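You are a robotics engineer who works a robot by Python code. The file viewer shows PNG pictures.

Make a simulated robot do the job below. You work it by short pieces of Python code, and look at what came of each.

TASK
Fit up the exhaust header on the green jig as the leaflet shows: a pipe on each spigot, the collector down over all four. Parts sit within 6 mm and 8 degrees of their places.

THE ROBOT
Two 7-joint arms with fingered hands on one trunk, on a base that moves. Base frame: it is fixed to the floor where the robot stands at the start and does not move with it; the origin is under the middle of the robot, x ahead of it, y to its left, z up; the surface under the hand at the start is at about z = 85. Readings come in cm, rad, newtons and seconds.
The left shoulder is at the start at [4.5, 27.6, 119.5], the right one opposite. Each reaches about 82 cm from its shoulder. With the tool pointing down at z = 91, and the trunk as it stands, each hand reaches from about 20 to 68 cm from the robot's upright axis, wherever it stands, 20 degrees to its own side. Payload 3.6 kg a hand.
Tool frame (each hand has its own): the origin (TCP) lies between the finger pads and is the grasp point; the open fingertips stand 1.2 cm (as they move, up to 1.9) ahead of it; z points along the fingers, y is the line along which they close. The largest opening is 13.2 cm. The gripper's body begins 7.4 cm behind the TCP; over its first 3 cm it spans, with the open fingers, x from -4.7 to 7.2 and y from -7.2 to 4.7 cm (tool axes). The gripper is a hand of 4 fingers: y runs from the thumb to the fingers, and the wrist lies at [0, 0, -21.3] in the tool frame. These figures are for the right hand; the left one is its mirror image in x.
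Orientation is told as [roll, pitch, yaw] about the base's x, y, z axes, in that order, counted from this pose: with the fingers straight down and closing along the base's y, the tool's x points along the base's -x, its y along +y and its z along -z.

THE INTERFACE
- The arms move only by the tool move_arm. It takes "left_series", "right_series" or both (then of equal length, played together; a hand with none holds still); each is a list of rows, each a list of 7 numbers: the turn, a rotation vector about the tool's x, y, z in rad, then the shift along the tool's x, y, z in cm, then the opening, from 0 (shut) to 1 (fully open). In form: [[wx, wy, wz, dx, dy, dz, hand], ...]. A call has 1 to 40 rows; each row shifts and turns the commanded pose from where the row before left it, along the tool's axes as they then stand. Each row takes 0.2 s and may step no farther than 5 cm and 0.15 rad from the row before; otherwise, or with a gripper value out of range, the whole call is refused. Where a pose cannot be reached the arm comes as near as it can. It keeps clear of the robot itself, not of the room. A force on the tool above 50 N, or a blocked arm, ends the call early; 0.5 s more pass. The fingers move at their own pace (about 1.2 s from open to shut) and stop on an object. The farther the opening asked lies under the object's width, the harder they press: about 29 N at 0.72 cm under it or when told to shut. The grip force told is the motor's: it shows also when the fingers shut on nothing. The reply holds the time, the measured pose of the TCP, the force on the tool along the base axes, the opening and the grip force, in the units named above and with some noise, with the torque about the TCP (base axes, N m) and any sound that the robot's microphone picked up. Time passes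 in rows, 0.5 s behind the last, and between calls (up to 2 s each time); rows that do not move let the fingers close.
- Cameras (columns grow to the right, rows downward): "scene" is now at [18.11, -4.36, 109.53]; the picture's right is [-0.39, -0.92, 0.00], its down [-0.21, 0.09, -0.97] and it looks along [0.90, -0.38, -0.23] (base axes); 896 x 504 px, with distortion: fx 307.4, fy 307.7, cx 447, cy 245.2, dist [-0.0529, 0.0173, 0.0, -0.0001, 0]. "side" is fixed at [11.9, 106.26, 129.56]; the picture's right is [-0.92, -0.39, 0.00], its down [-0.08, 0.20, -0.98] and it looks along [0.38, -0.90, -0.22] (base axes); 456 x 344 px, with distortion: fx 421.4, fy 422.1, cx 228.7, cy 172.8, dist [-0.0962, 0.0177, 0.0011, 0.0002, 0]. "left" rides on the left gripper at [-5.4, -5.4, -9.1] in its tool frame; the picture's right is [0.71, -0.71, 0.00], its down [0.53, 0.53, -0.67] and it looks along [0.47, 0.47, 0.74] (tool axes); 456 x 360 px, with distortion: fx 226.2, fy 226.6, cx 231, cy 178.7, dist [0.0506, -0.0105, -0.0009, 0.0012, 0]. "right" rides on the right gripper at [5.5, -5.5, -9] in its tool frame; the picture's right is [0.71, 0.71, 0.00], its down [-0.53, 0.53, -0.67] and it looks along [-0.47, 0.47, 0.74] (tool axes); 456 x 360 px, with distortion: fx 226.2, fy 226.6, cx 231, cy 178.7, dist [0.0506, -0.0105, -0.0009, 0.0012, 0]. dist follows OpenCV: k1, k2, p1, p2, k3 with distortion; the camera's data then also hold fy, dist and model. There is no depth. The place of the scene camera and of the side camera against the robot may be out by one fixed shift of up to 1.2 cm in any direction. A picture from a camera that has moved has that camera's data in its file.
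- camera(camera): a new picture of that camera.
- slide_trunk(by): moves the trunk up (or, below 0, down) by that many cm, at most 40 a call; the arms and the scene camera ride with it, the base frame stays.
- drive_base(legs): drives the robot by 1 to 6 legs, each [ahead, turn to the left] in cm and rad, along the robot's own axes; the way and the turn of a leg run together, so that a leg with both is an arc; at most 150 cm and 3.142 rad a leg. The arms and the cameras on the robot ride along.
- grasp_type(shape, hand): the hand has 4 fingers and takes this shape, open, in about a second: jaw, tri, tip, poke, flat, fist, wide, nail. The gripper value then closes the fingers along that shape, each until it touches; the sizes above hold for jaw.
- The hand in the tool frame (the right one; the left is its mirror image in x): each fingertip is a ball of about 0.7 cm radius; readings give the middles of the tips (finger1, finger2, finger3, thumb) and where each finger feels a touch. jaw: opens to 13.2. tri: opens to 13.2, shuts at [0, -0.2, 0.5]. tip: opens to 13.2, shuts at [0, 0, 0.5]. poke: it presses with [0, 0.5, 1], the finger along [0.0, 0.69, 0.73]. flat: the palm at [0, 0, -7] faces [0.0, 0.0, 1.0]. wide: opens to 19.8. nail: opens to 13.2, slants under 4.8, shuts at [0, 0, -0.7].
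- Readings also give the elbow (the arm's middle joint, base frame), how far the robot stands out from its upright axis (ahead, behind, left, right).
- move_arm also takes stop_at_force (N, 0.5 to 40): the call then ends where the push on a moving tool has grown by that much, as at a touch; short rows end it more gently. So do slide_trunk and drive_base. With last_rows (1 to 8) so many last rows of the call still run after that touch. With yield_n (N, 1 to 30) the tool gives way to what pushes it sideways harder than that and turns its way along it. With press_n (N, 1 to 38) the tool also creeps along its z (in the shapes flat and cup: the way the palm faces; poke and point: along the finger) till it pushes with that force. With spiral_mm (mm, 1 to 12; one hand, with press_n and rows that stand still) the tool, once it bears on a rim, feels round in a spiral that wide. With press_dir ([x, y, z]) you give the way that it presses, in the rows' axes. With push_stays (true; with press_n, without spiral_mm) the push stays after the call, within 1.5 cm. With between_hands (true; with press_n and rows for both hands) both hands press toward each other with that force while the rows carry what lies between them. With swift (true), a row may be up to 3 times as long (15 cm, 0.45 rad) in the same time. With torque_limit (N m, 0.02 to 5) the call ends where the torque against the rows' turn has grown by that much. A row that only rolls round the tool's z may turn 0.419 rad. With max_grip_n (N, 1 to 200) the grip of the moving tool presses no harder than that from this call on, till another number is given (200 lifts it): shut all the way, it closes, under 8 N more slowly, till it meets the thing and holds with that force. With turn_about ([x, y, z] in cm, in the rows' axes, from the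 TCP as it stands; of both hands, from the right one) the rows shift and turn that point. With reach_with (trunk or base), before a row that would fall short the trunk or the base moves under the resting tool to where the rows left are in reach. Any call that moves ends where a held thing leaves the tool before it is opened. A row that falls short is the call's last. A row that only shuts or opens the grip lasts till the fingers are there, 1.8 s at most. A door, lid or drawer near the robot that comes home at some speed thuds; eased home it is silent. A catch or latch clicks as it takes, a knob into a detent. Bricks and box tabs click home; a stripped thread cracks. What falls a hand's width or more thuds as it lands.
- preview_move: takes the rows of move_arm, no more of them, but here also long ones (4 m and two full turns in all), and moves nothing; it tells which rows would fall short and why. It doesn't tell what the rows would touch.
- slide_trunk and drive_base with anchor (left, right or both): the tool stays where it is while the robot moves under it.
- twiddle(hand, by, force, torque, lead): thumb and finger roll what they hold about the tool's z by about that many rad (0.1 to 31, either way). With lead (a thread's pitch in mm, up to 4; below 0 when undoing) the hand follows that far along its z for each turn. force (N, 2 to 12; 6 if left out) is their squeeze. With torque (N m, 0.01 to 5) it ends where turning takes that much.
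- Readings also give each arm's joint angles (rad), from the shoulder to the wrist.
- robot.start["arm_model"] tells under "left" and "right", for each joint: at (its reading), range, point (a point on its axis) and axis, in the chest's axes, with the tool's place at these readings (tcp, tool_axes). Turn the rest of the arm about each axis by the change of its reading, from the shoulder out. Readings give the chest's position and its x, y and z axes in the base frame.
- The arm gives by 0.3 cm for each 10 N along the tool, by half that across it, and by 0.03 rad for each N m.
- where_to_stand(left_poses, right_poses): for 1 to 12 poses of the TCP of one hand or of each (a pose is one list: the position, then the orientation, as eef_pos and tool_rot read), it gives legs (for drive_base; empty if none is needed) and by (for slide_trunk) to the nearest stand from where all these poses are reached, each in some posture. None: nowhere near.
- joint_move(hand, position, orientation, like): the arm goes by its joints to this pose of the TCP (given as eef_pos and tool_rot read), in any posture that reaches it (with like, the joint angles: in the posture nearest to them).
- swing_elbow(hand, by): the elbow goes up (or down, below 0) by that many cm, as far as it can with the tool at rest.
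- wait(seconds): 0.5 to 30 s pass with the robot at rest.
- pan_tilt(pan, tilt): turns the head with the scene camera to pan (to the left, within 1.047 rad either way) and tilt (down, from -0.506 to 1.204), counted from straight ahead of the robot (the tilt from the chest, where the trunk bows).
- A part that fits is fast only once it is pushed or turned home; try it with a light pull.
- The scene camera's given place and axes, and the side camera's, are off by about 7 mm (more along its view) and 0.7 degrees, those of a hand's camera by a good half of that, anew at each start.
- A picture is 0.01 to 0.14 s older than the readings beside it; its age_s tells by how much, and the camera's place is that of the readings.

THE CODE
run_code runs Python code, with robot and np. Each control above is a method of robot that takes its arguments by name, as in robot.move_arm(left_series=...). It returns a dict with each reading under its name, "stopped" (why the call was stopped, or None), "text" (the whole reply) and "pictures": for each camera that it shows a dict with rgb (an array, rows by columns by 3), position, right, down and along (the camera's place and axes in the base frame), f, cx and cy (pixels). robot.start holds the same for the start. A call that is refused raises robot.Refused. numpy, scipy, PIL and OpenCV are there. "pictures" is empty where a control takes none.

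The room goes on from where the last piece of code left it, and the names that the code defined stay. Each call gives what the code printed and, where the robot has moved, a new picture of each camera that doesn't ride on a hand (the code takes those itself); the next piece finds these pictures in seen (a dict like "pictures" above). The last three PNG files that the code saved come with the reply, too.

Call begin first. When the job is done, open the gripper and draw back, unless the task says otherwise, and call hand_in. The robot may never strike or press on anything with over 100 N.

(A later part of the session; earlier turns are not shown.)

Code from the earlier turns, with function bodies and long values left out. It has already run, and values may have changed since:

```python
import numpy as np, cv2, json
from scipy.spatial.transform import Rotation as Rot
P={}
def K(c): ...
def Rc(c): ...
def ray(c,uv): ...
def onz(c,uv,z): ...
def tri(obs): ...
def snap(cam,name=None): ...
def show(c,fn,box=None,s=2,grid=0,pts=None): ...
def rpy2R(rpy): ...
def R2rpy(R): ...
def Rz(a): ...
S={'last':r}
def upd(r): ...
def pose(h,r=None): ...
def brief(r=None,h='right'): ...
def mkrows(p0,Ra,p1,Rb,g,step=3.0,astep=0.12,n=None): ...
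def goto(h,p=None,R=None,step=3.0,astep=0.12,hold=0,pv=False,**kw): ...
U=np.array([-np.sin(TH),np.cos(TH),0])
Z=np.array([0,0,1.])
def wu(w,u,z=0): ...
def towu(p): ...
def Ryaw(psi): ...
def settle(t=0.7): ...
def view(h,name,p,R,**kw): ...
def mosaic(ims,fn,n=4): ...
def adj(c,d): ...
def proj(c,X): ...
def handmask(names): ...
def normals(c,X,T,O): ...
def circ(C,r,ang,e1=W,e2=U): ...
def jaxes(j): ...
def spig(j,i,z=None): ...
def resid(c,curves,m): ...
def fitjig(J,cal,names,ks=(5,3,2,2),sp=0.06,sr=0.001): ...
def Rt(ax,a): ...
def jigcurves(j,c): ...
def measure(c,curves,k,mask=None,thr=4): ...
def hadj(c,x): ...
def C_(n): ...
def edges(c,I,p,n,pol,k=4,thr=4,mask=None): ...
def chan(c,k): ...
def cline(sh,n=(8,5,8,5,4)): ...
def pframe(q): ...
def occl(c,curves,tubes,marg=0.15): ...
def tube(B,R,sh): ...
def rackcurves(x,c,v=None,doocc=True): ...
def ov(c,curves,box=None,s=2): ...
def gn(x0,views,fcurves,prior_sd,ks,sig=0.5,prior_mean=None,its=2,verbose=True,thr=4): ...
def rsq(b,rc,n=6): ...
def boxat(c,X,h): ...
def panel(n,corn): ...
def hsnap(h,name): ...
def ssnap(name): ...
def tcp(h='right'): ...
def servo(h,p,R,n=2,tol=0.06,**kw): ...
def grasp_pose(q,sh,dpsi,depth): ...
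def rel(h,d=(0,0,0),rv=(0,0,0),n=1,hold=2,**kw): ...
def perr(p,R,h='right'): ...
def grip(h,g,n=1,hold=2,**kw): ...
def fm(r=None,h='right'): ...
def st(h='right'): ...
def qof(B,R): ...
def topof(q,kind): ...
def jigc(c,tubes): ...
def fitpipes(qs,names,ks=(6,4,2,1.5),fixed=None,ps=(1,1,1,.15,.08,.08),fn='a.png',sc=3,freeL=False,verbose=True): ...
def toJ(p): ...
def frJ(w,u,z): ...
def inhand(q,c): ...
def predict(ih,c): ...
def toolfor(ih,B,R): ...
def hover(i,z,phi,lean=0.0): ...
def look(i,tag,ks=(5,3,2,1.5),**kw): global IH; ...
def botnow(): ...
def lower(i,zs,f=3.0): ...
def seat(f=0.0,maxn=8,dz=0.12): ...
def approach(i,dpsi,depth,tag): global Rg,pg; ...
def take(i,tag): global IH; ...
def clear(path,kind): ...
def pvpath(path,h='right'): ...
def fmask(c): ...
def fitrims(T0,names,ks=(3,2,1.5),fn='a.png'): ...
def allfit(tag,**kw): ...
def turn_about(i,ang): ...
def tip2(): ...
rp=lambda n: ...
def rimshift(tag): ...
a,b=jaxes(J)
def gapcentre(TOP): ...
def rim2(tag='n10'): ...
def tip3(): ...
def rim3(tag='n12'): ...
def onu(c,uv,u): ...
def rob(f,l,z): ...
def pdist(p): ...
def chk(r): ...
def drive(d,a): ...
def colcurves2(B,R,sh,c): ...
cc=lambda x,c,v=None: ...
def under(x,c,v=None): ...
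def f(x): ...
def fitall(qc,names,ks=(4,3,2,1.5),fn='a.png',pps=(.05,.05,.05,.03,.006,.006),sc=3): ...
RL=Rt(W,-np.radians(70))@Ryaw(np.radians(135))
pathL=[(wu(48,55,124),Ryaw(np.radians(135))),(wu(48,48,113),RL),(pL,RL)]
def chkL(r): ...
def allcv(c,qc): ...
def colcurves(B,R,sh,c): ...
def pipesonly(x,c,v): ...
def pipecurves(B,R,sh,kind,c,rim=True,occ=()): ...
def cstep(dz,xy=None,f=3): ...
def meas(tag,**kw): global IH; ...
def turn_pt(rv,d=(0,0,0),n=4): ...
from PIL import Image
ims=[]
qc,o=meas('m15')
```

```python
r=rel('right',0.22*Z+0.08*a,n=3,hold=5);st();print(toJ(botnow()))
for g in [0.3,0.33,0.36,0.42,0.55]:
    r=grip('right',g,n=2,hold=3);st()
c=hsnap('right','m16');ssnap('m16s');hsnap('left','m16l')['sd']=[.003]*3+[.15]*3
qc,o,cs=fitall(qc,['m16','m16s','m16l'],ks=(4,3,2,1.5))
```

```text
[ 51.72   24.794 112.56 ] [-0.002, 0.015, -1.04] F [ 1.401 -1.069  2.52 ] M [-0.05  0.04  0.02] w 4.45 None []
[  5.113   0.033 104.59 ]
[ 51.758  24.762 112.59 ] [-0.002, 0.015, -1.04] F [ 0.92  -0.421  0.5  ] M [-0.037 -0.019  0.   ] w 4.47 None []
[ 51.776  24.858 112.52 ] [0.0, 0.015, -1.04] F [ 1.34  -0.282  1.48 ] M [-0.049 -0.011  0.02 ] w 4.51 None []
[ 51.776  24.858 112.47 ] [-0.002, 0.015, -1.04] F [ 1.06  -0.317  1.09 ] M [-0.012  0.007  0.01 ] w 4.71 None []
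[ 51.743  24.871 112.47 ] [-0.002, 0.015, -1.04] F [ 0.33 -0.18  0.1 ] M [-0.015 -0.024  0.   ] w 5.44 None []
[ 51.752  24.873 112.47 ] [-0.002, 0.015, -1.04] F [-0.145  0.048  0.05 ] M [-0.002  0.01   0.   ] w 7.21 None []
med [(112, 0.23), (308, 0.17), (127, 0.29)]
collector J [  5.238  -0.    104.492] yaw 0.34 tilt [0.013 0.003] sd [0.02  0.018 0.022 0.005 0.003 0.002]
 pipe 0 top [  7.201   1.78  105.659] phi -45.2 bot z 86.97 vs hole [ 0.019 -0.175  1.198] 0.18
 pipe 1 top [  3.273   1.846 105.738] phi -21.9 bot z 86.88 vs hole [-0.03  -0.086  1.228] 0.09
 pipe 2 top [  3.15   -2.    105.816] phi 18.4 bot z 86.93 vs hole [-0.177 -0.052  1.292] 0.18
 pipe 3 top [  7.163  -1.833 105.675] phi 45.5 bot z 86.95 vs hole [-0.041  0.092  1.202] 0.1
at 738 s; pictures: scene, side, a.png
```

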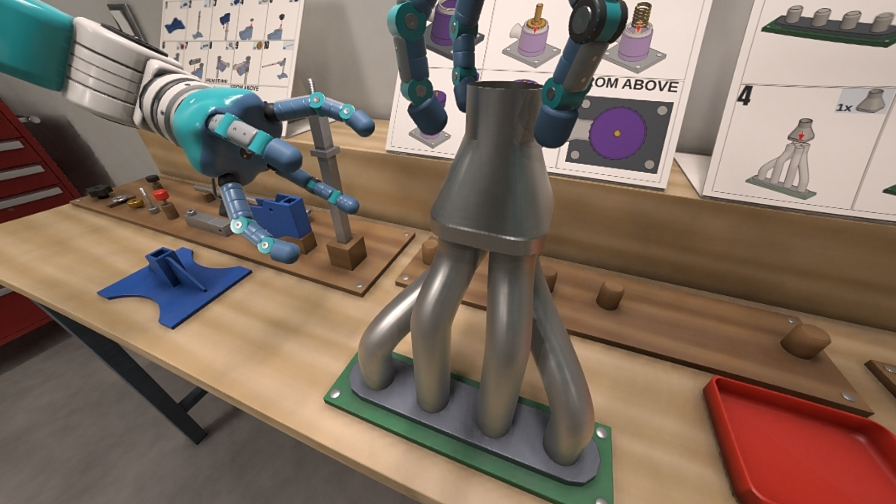

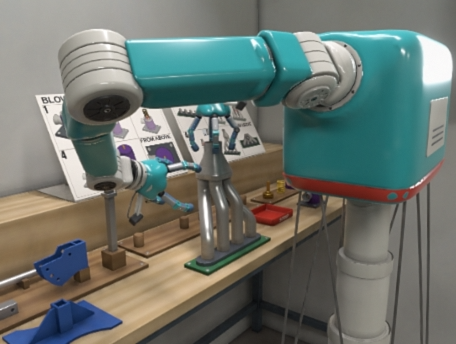

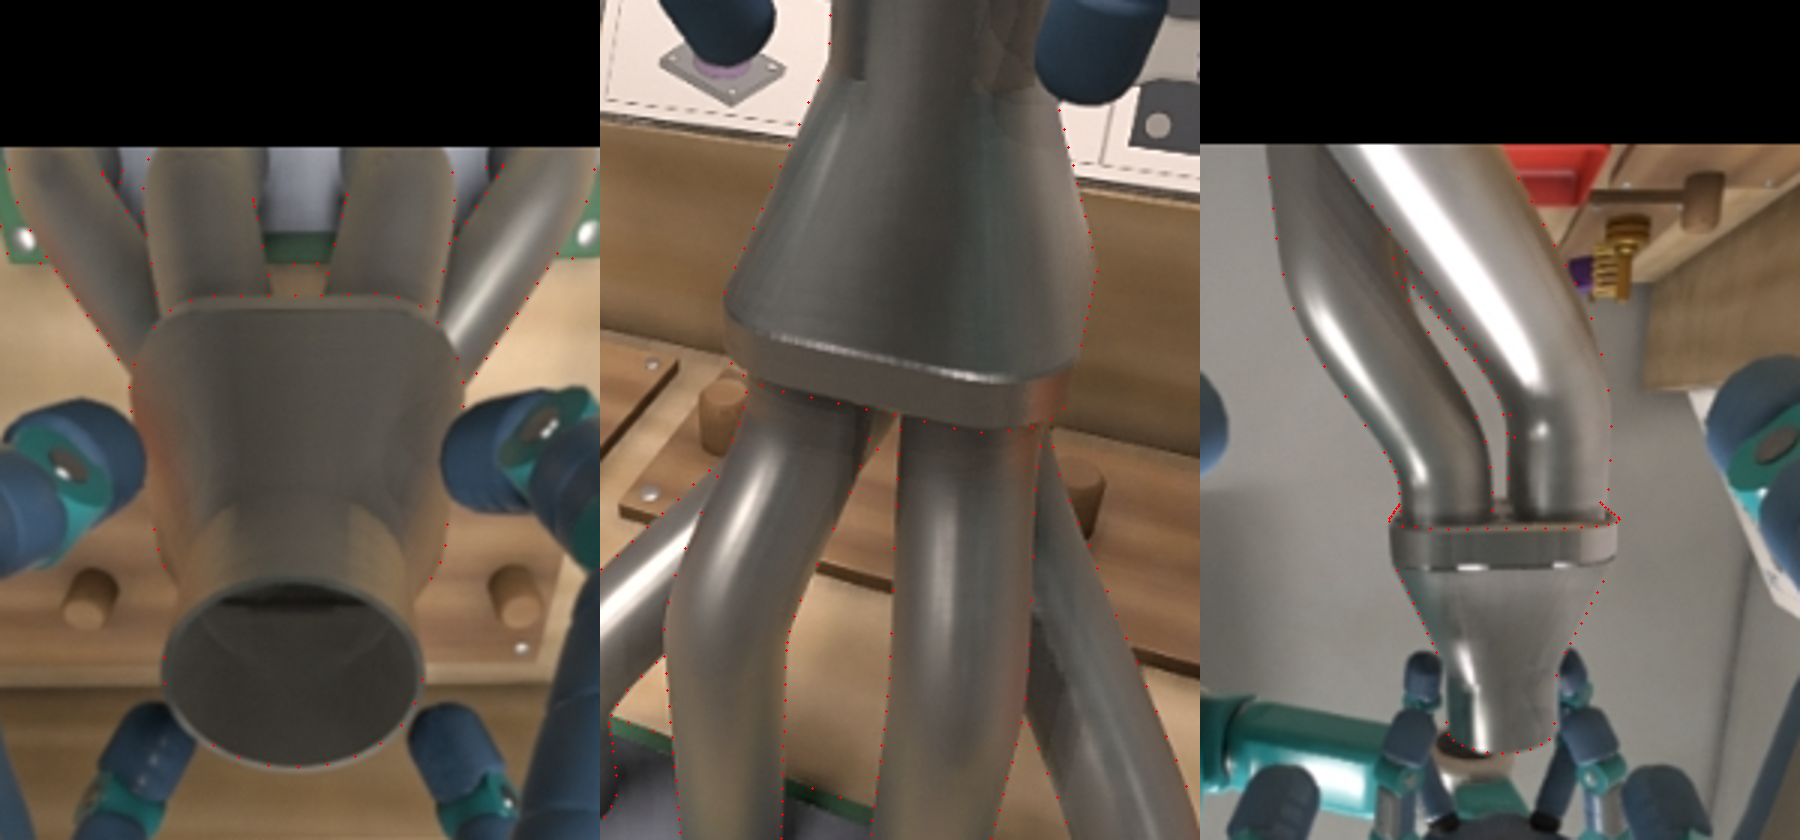

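```python
r=grip('right',0.7,n=2,hold=2);st()
p0,R0=pose('right')
print(goto('right',p0+8*Z,R0,step=1.5,pv=True)['text'])
r=chk(goto('right',p0+8*Z,R0,step=1.0,hold=2,stop_at_force=5));st()
c=hsnap('right','m17');ssnap('m17s');hsnap('left','m17l')['sd']=[.003]*3+[.15]*3
qc,o,cs=fitall(qc,['m17','m17s','m17l'],ks=(4,3,2,1.5))
Image.fromarray(P['m17']['rgb']).resize((912,720),Image.LANCZOS).save('b.png')
```

```text
[ 51.752  24.873 112.47 ] [-0.002, 0.015, -1.04] F [-0.194 -0.004 -0.05 ] M [0.01  0.002 0.01 ] w 9.12 None []
every row is in reach
right fingertips at the last pose, as now bent (base frame): [[50.5, 12.5, 119.8], [55.8, 17.8, 119.8], [61.1, 12.5, 119.8], [55.8, 7.3, 119.8]]
base [13.74  16.764] 0.011 elbow [ 48.637  -3.36  137.91 ] rad 40.3 to panel 59.1 hand [ 51.419  24.98  120.23 ]
[ 51.419  24.98  120.23 ] [-0.007, 0.002, 0.002] F [ 0.002 -0.01  -0.1  ] M [-0.027 -0.017  0.03 ] w 9.12 None []
med [(30, 1.2), (318, 0.18), (133, 0.26)]
collector J [  5.188  -0.021 104.524] yaw 0.1 tilt [0.027 0.004] sd [0.027 0.025 0.025 0.009 0.003 0.002]
 pipe 0 top [  7.23    1.818 105.652] phi -45.0 bot z 86.96 vs hole [ 0.074 -0.11   1.19 ] 0.13
 pipe 1 top [  3.283   1.857 105.732] phi -21.4 bot z 86.87 vs hole [ 0.007 -0.064  1.165] 0.06
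 pipe 2 top [  3.133  -2.01  105.838] phi 18.5 bot z 86.95 vs hole [-0.153 -0.051  1.25 ] 0.16
 pipe 3 top [  7.178  -1.844 105.673] phi 45.4 bot z 86.95 vs hole [0.015 0.108 1.195] 0.11
at 744 s; pictures: scene, side, a.png, b.png
```

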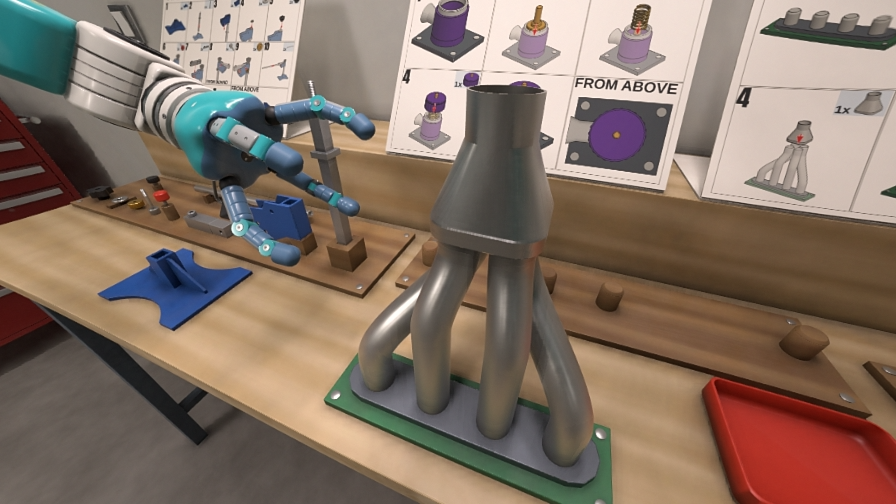

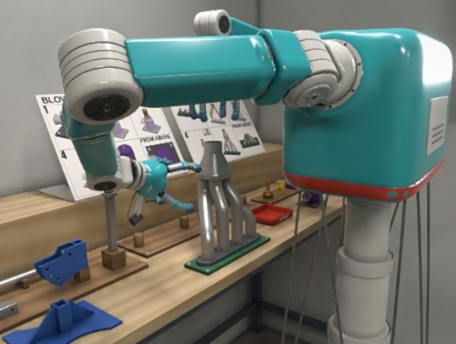

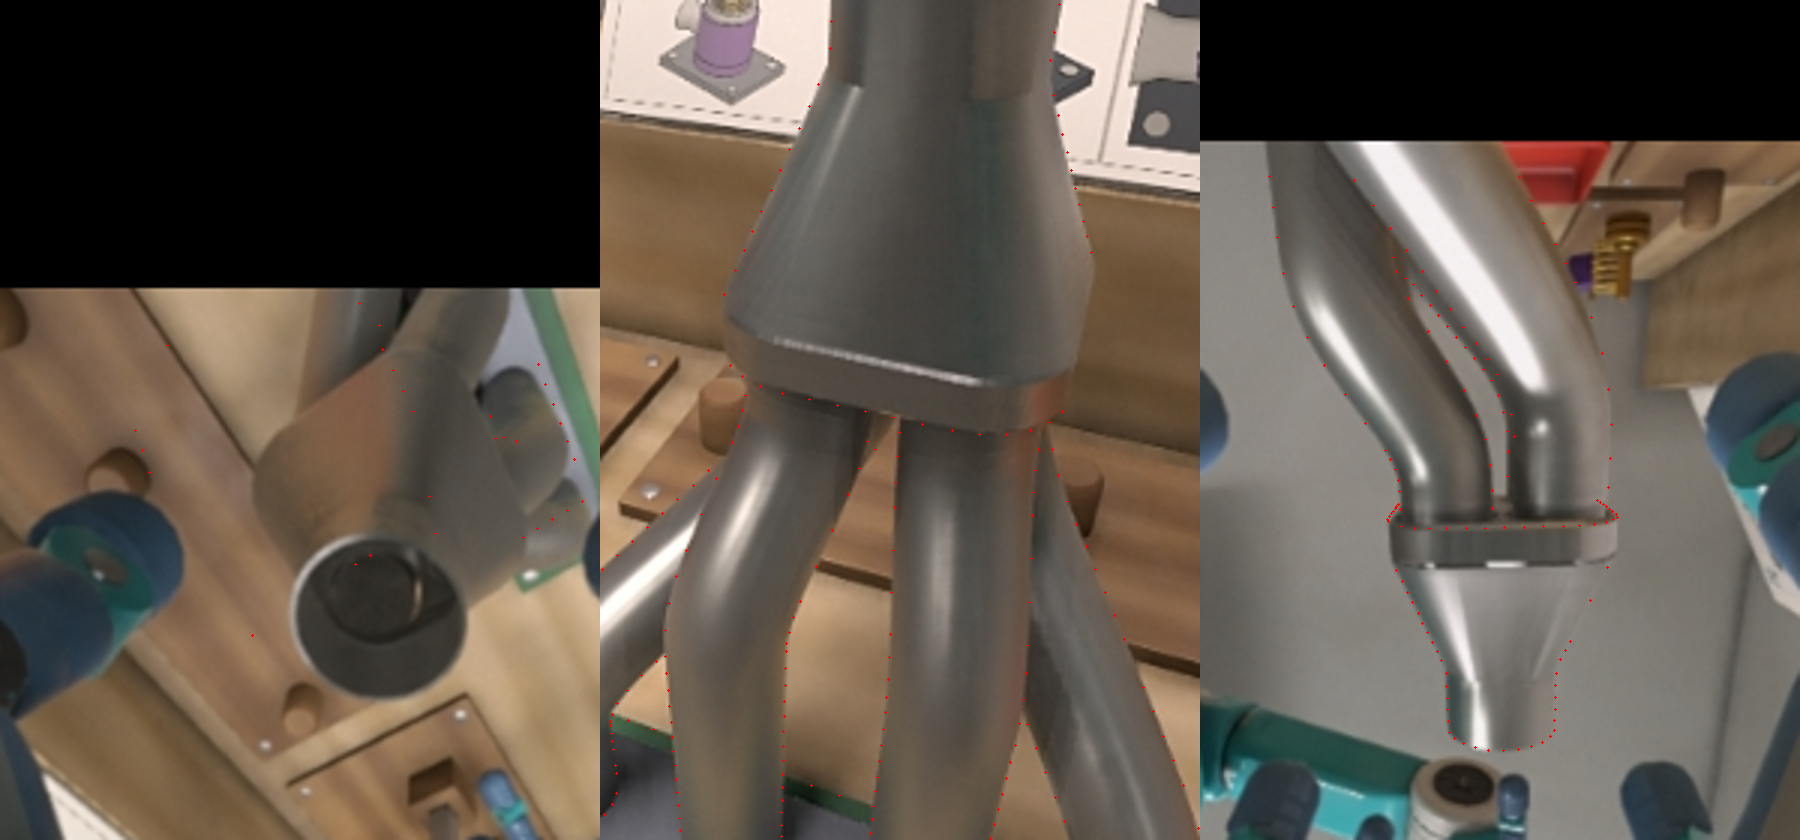

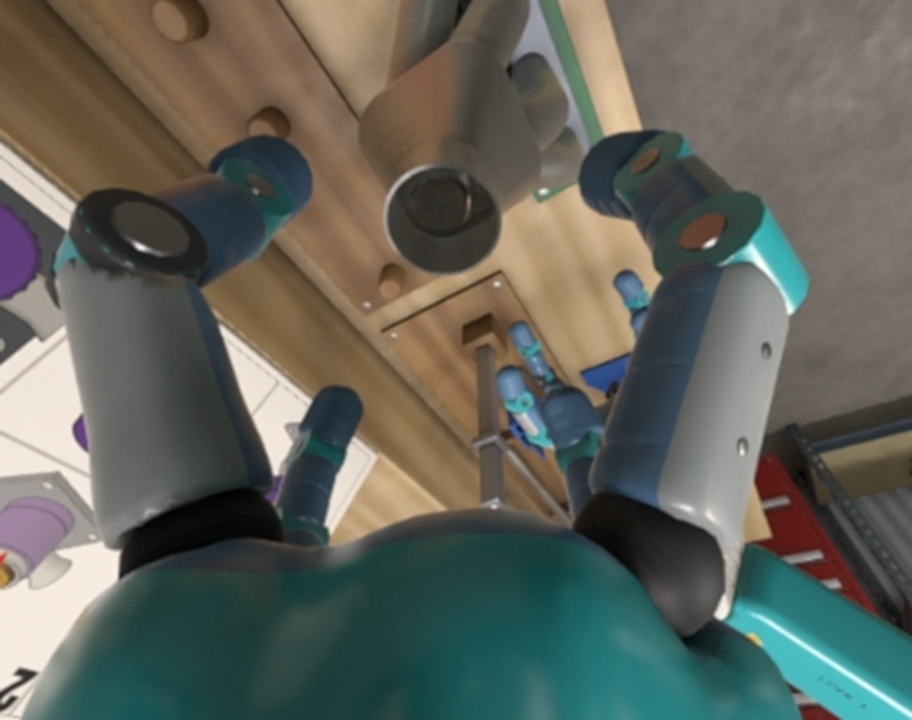

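```python
R0=np.diag([-1.,1.,-1.])
pp_,RR_=pose('right');print(RR_, S['last']['right_tool_rot'])
c=hsnap('right','m17');print(c['along'],RR_@np.array([-0.47,0.47,0.74]))
cl=hsnap('left','m17l');cl['sd']=[.003]*3+[.15]*3;print(cl['along'],pose('left')[1]@np.array([0.47,0.47,0.74]))
ssnap('m17s')
qc,o,cs=fitall(qc,['m17','m17s','m17l'],ks=(4,3,2,1.5))
```

```text
[[-1.    -0.002 -0.002]
 [-0.002  1.    -0.007]
 [ 0.002 -0.007 -1.   ]] [-0.007, 0.002, 0.002]
[ 0.47   0.469 -0.748] [ 0.468  0.466 -0.744]
[-0.217 -0.902  0.373] [-0.215 -0.898  0.371]
med [(116, 0.19), (323, 0.16), (134, 0.23)]
collector J [  5.152   0.026 104.522] yaw 0.48 tilt [ 0.02  -0.002] sd [0.02  0.02  0.022 0.006 0.002 0.002]
 pipe 0 top [  7.169   1.801 105.669] phi -45.2 bot z 86.96 vs hole [ 0.069 -0.18   1.185] 0.19
 pipe 1 top [  3.224   1.856 105.75 ] phi -21.5 bot z 86.88 vs hole [ 0.004 -0.093  1.188] 0.09
 pipe 2 top [  3.179  -1.981 105.813] phi 18.6 bot z 86.93 vs hole [-0.074 -0.049  1.255] 0.09
 pipe 3 top [  7.11   -1.807 105.701] phi 45.7 bot z 86.96 vs hole [-0.02   0.092  1.219] 0.09
at 744 s; pictures: a.png
```

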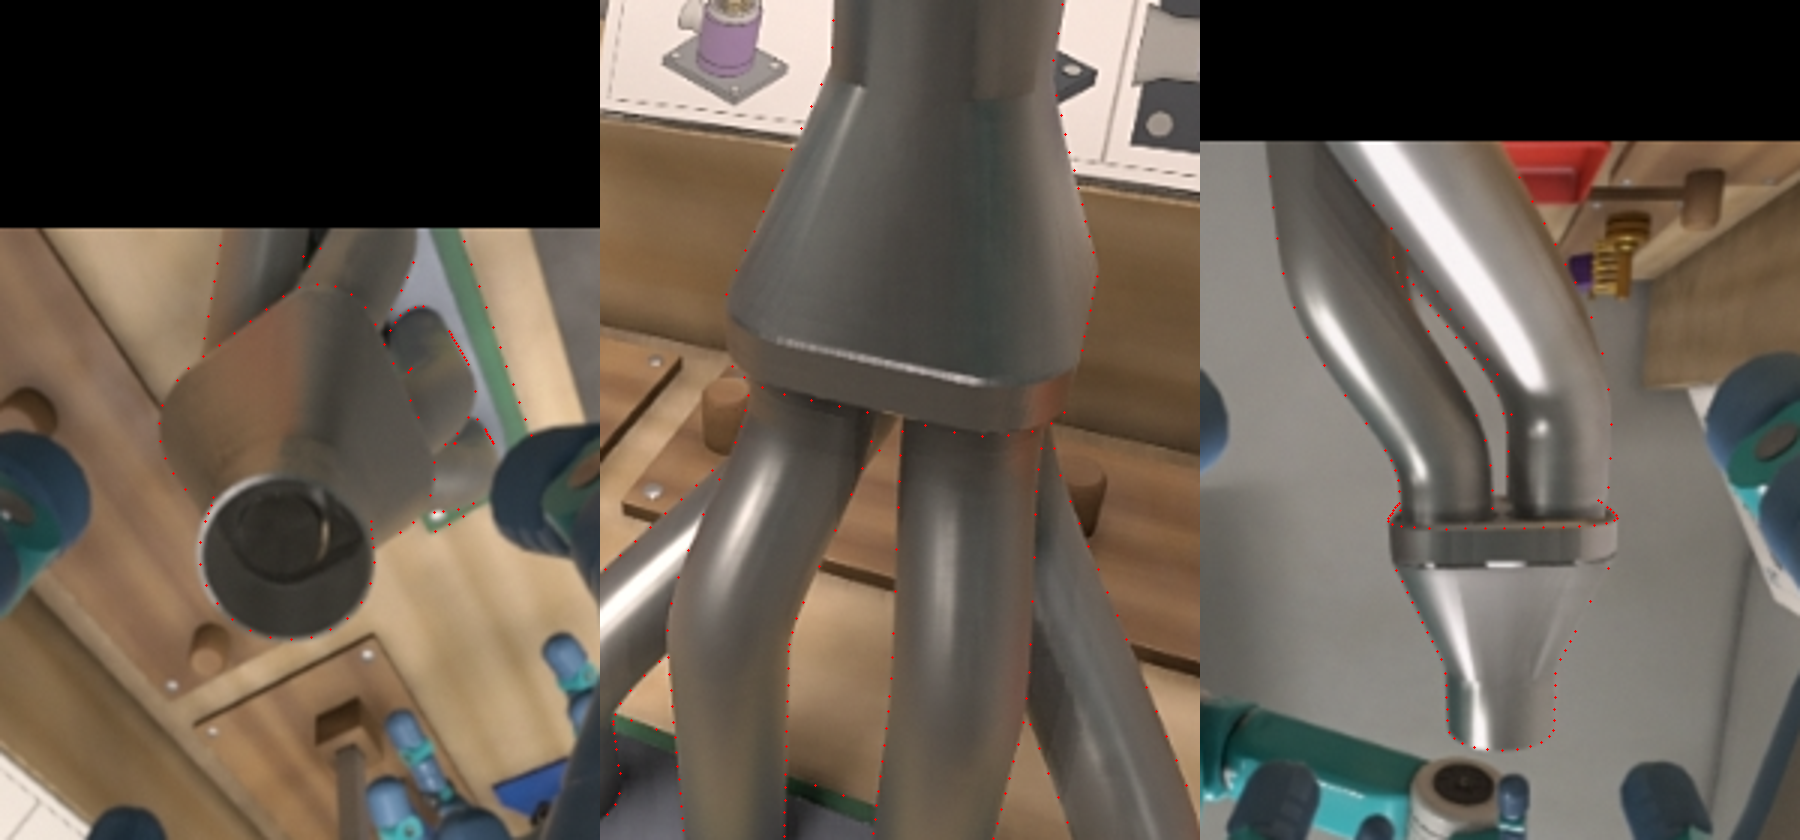

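```python
pl_,Rl_=pose('left');print(towu(pl_),Rot.from_matrix(Rl_.T@RL).as_rotvec())
print([ (towu(p),) for p,R in pathL])
pathOut=[(wu(48,48,113),RL),(wu(48,55,124),Ryaw(np.radians(135)))]
print(Rot.from_matrix(pathL[0][1].T@pathOut[1][1]).as_rotvec())
pvpath(pathOut,'left')
r=upd(robot.pan_tilt(pan=-0.45,tilt=0.3))
c=ssnap('leaf')
Image.fromarray(c['rgb']).resize((1792,1008),Image.LANCZOS).save('b.png')
```

```text
[ 50.863  39.198 105.4  ] [ 0.004  0.005 -0.   ]
[(array([ 48.,  55., 124.]),), (array([ 48.,  48., 113.]),), (array([ 51.5,  39. , 105. ]),)]
[0. 0. 0.]
12 every row is in reach
left fingertips at the last pose, as now bent (base frame): [[56.2, 47.5, 123.4], [54.3, 39.4, 123.5], [62.4, 37.5, 123.5], [64.4, 45.7, 123.5]]
at 745 s; pictures: scene, side, b.png
```

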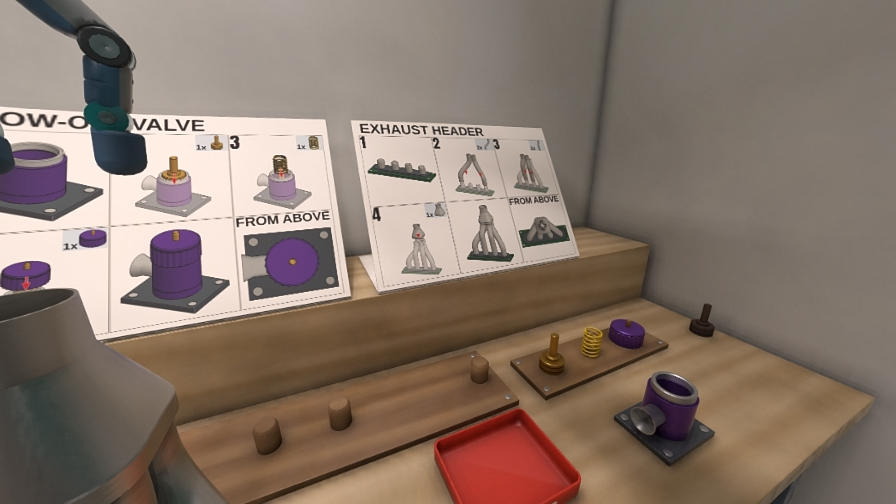

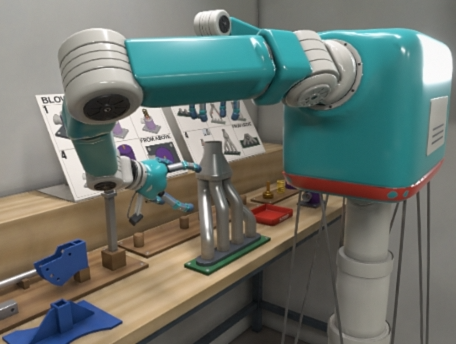

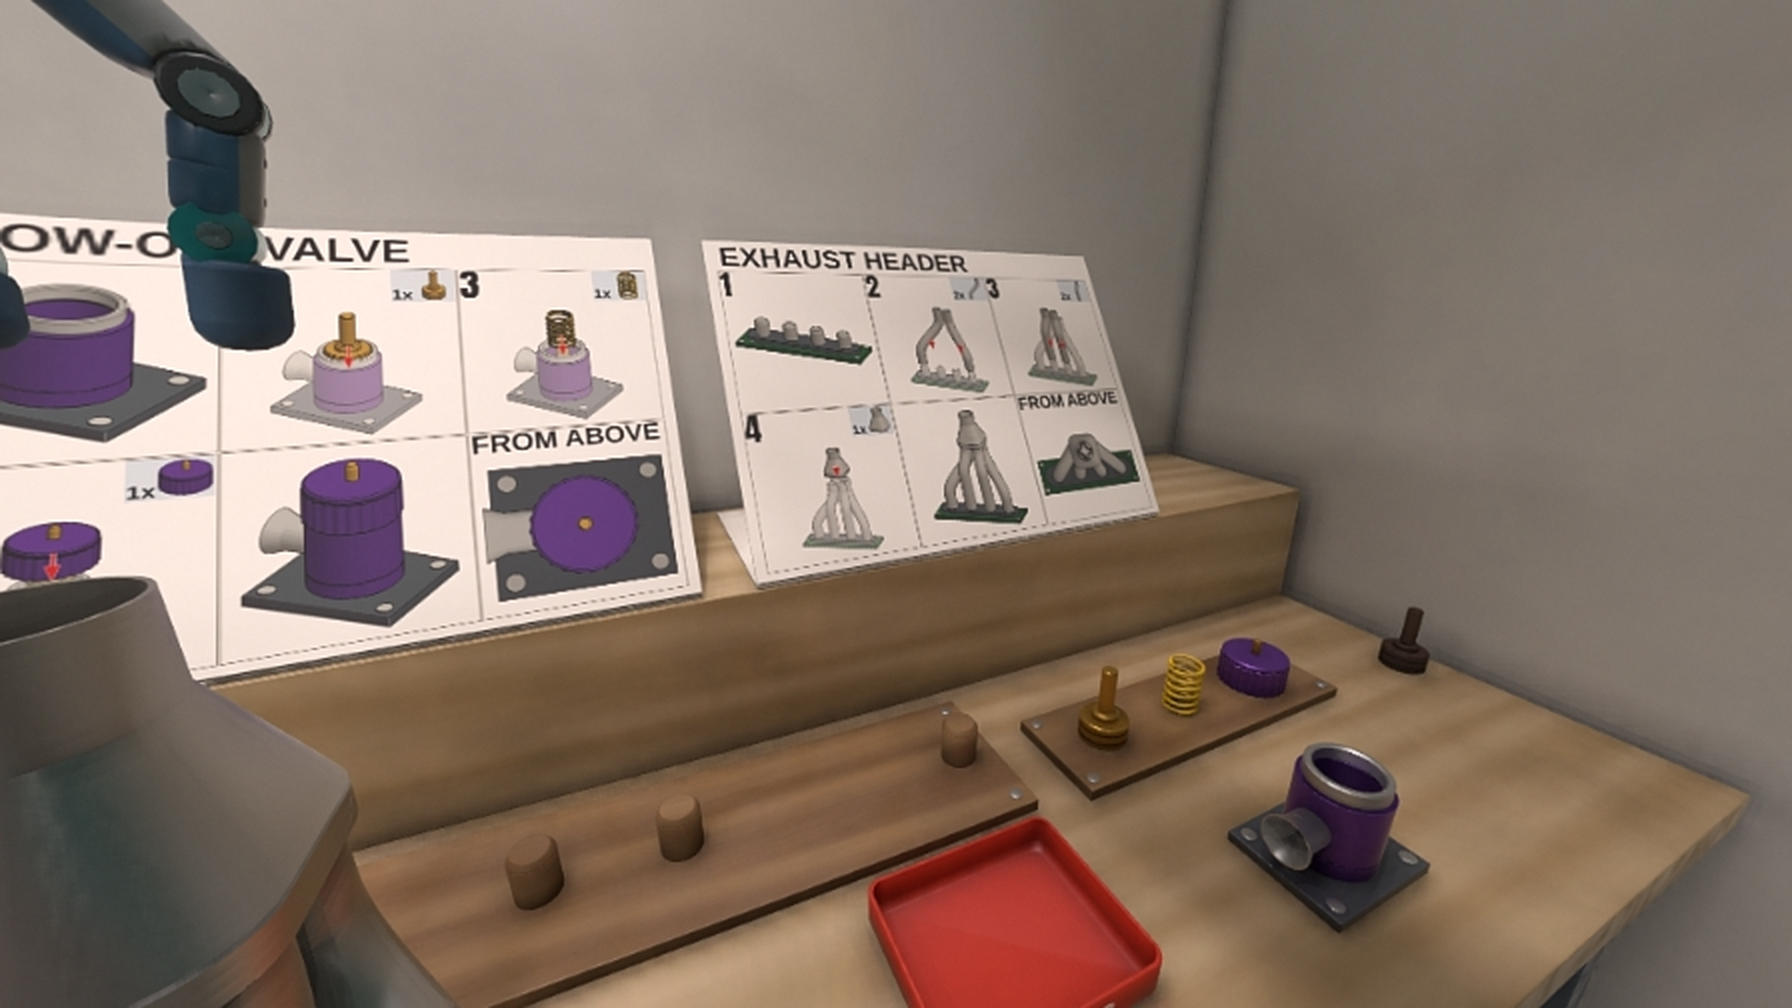

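```python
r=upd(robot.pan_tilt(pan=0.35,tilt=0.5))
grip('left',0.15,n=4,hold=2)
for p_,R_ in pathOut:
    chkL(goto('left',p_,R_,step=2.0,astep=0.1,hold=2,stop_at_force=6))
st('left')
pr_,Rr0_=pose('right')
pvpath([(pr_+3*Z,Rr0_),(wu(42,8,124),Rr0_)],'right')
pvpath([(wu(40,52,125),pathOut[1][1])],'left')
```

```text
L hand [ 48.042  47.914 113.17 ] elbow [ 24.414  75.268 135.87 ] [1.0, 1.709, -1.484, 1.918, -0.075, 1.052, 0.332] R hand [ 51.397  24.985 120.26 ]
L hand [ 47.993  55.01  123.71 ] elbow [ 25.952  73.523 141.06 ] [1.525, 1.703, -1.162, 2.131, -1.162, 1.665, 1.583] R hand [ 51.383  25.003 120.26 ]
[ 47.993  55.01  123.71 ] [0.0, 0.003, 2.133] F [-0.503  0.088 -0.21 ] M [-0.005  0.019 -0.02 ] w 1.96 None []
6 every row is in reach
right fingertips at the last pose, as now bent (base frame): [[37.5, -1.9, 123.4], [42.8, 3.4, 123.4], [48.1, -1.9, 123.4], [42.8, -7.2, 123.4]]
2 every row is in reach
left fingertips at the last pose, as now bent (base frame): [[49.9, 42.9, 124.6], [49.4, 40.7, 124.6], [51.6, 40.2, 124.6], [52.2, 42.4, 124.6]]
at 762 s; pictures: scene, side
```

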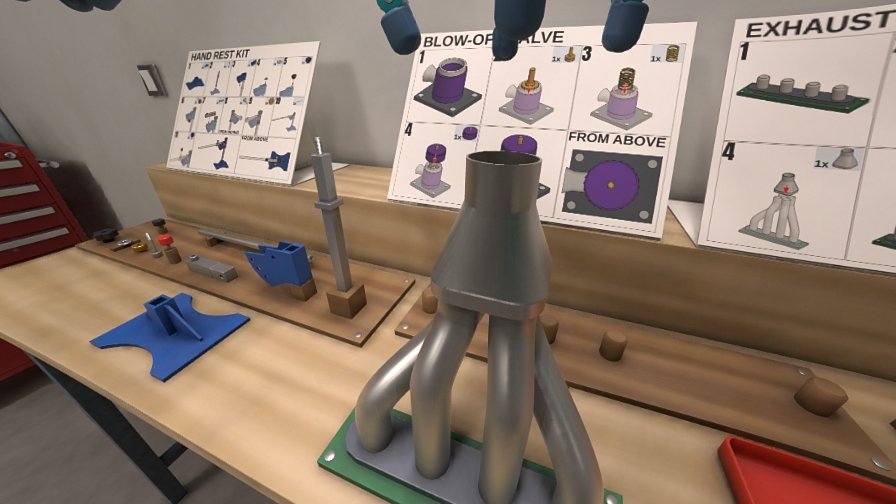

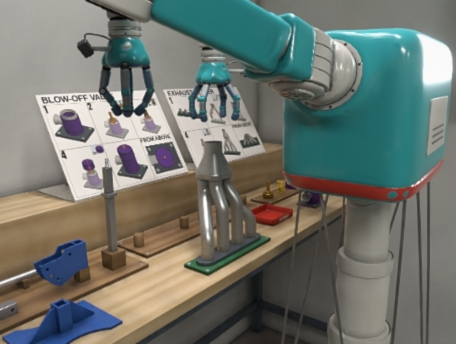

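```python
pr_,Rr0_=pose('right')
for p_ in [pr_+3*Z,wu(50,17,123.5),wu(48,9,123.5),wu(46,3,123.5)]:
    r=chk(goto('right',p_,Rr0_,step=2.0,hold=1,stop_at_force=6))
grip('right',1.0,n=2,hold=2);grip('left',0.9,n=3,hold=3)
r=upd(robot.pan_tilt(pan=0.35,tilt=0.62));settle(3.0)
ssnap('fs');hsnap('right','fr');hsnap('left','fl')
qc,o,cs=fitall(qc,['fs'],ks=(4,3,2,1.5),fn=None)
show(P['fs'],'a.png',(310,60,650,504),2.6)
mosaic([P['fr'],P['fl']],'b.png',2)
```

```text
base [13.74  16.764] 0.011 elbow [ 48.312  -3.375 138.98 ] rad 40.0 to panel 58.9 hand [ 51.38   24.971 123.16 ]
base [13.74  16.764] 0.011 elbow [ 48.6   -11.976 140.29 ] rad 45.2 to panel 54.9 hand [ 50.202  16.756 123.69 ]
base [13.74  16.764] 0.011 elbow [ 47.678 -18.785 139.54 ] rad 49.1 to panel 51.5 hand [ 48.003   9.216 123.22 ]
base [13.74  16.764] 0.011 elbow [ 45.153 -25.457 139.44 ] rad 52.6 to panel 47.2 hand [ 45.946   2.87  123.55 ]
med [(320, 0.16)]
collector J [  5.374   0.028 104.454] yaw -0.5 tilt [0.029 0.004] sd [0.036 0.03  0.028 0.009 0.004 0.003]
 pipe 0 top [  7.232   1.799 105.66 ] phi -44.9 bot z 86.97 vs hole [-0.133 -0.159  1.267] 0.21
 pipe 1 top [  3.147   1.795 105.793] phi -22.2 bot z 86.92 vs hole [-0.34  -0.199  1.283] 0.39
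 pipe 2 top [  3.117  -2.007 105.837] phi 18.4 bot z 86.95 vs hole [-0.337 -0.122  1.307] 0.36
 pipe 3 top [  7.199  -1.813 105.68 ] phi 45.3 bot z 86.98 vs hole [-0.135  0.109  1.269] 0.17
at 783 s; pictures: scene, side, a.png, b.png
```

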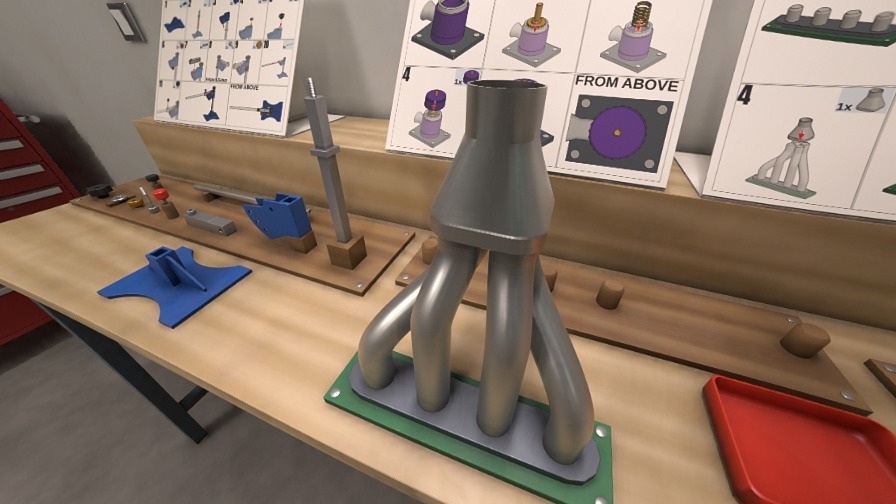

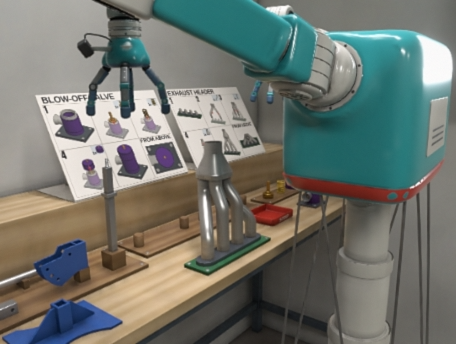

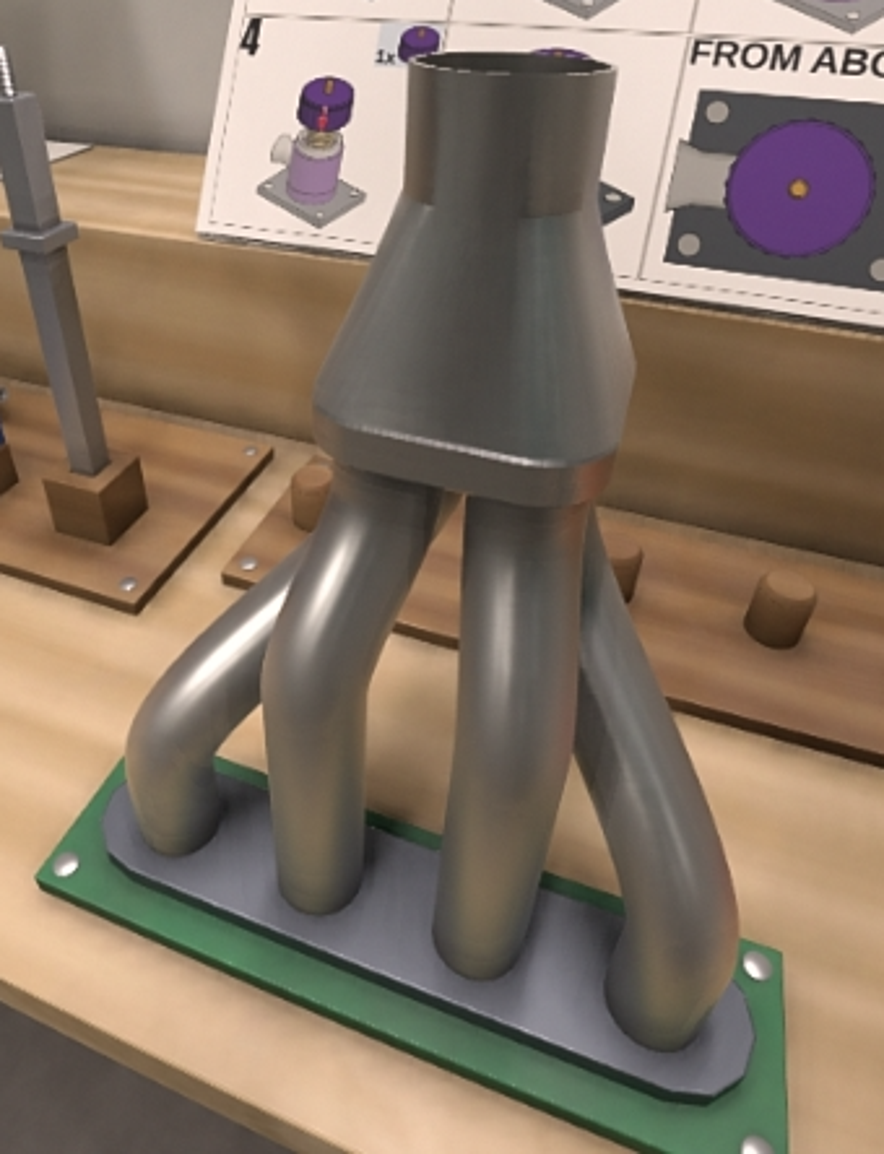

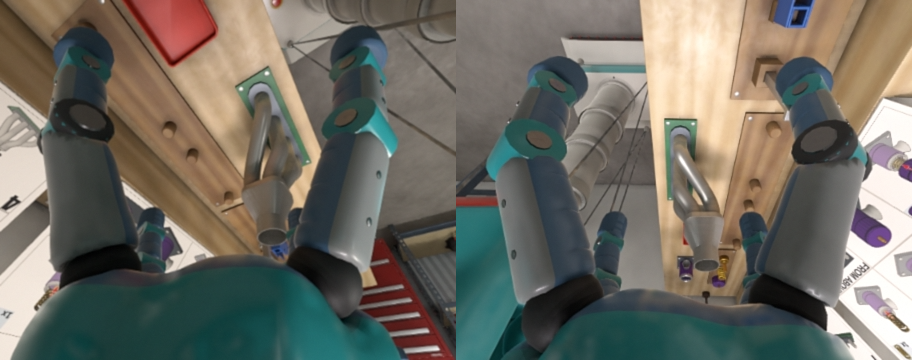

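```python
q1,o1,cs=fitall(qc,['fs','fr','fl'],ks=(4,3,2,1.5),fn=None)
r=settle(20.0)
ssnap('gs');hsnap('right','gr');hsnap('left','gl')
q2,o2,cs=fitall(q1,['gs','gr','gl'],ks=(3,2,1.5),fn='a.png')
print([l for l in r['text'].split('\n') if 'sound' in l or 'hear' in l or 'leant' in l])
```

```text
med [(319, 0.18), (169, 0.16), (190, 0.17)]
collector J [  5.17    0.03  104.584] yaw -0.14 tilt [0.025 0.004] sd [0.022 0.024 0.023 0.009 0.003 0.002]
 pipe 0 top [  7.116   1.869 105.717] phi -45.5 bot z 86.97 vs hole [-0.028 -0.102  1.189] 0.11
 pipe 1 top [  3.179   1.87  105.79 ] phi -21.9 bot z 86.92 vs hole [-0.085 -0.11   1.165] 0.14
 pipe 2 top [  3.188  -1.968 105.81 ] phi 18.6 bot z 86.93 vs hole [-0.067 -0.068  1.169] 0.1
 pipe 3 top [  7.109  -1.825 105.738] phi 45.7 bot z 87.0 vs hole [-0.026  0.084  1.194] 0.09
med [(324, 0.17), (167, 0.16), (191, 0.17)]
collector J [  5.165   0.036 104.584] yaw -0.03 tilt [0.025 0.003] sd [0.022 0.023 0.023 0.007 0.003 0.002]
 pipe 0 top [  7.113   1.874 105.722] phi -45.4 bot z 86.97 vs hole [-0.022 -0.105  1.192] 0.11
 pipe 1 top [  3.18    1.871 105.792] phi -21.9 bot z 86.92 vs hole [-0.075 -0.109  1.166] 0.13
 pipe 2 top [  3.198  -1.965 105.808] phi 18.5 bot z 86.93 vs hole [-0.055 -0.066  1.169] 0.09
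 pipe 3 top [  7.113  -1.825 105.741] phi 45.7 bot z 87.0 vs hole [-0.02   0.076  1.198] 0.08
[]
at 803 s; pictures: scene, side, a.png
```

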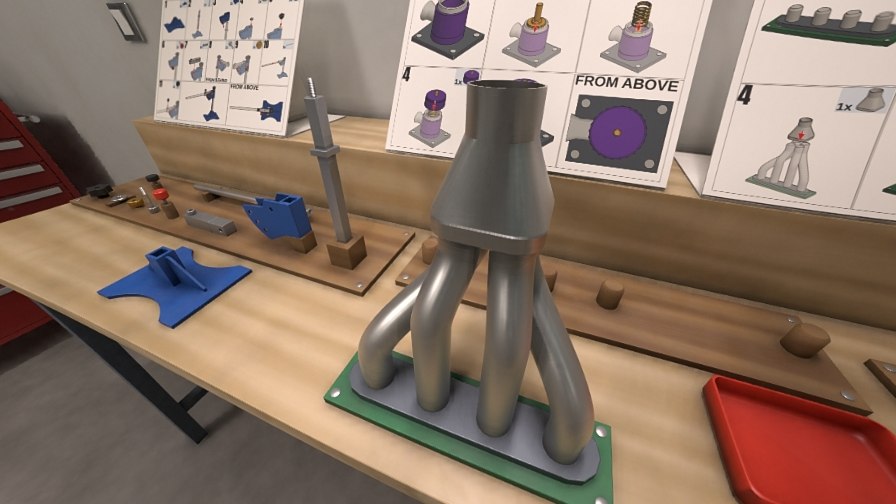

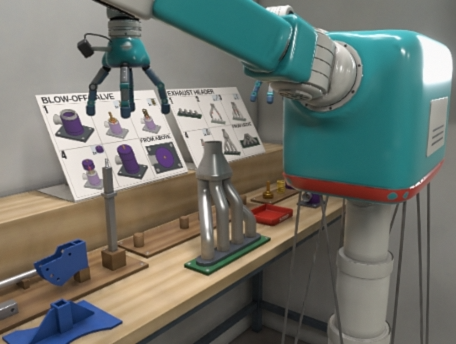

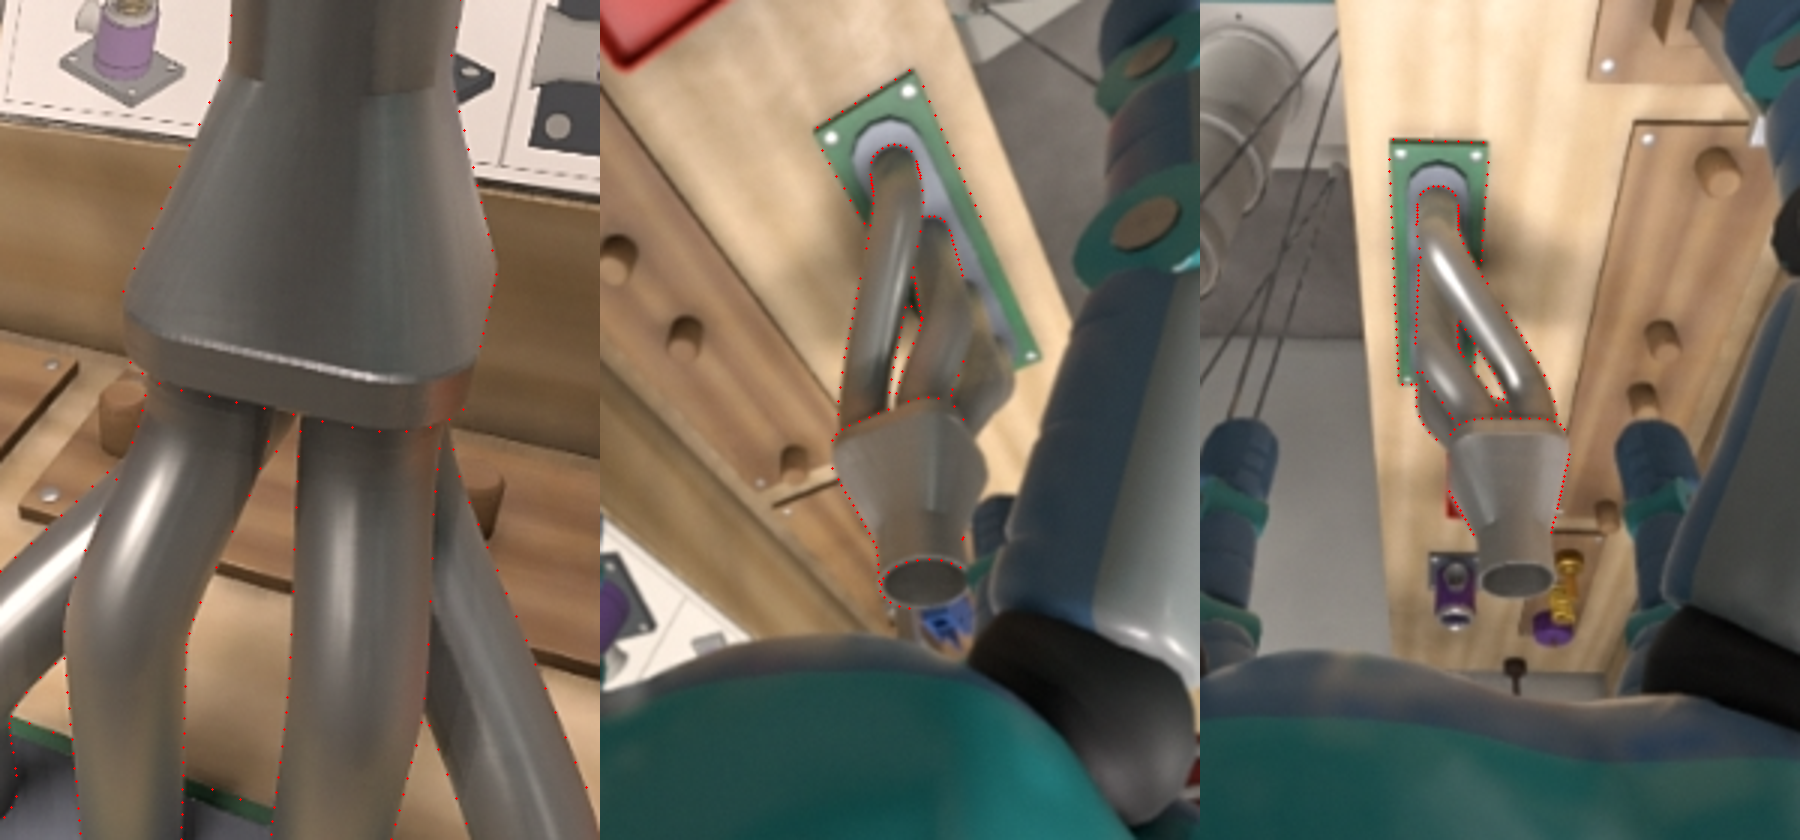

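Request:
hand_in()

```text
Handed in.
```

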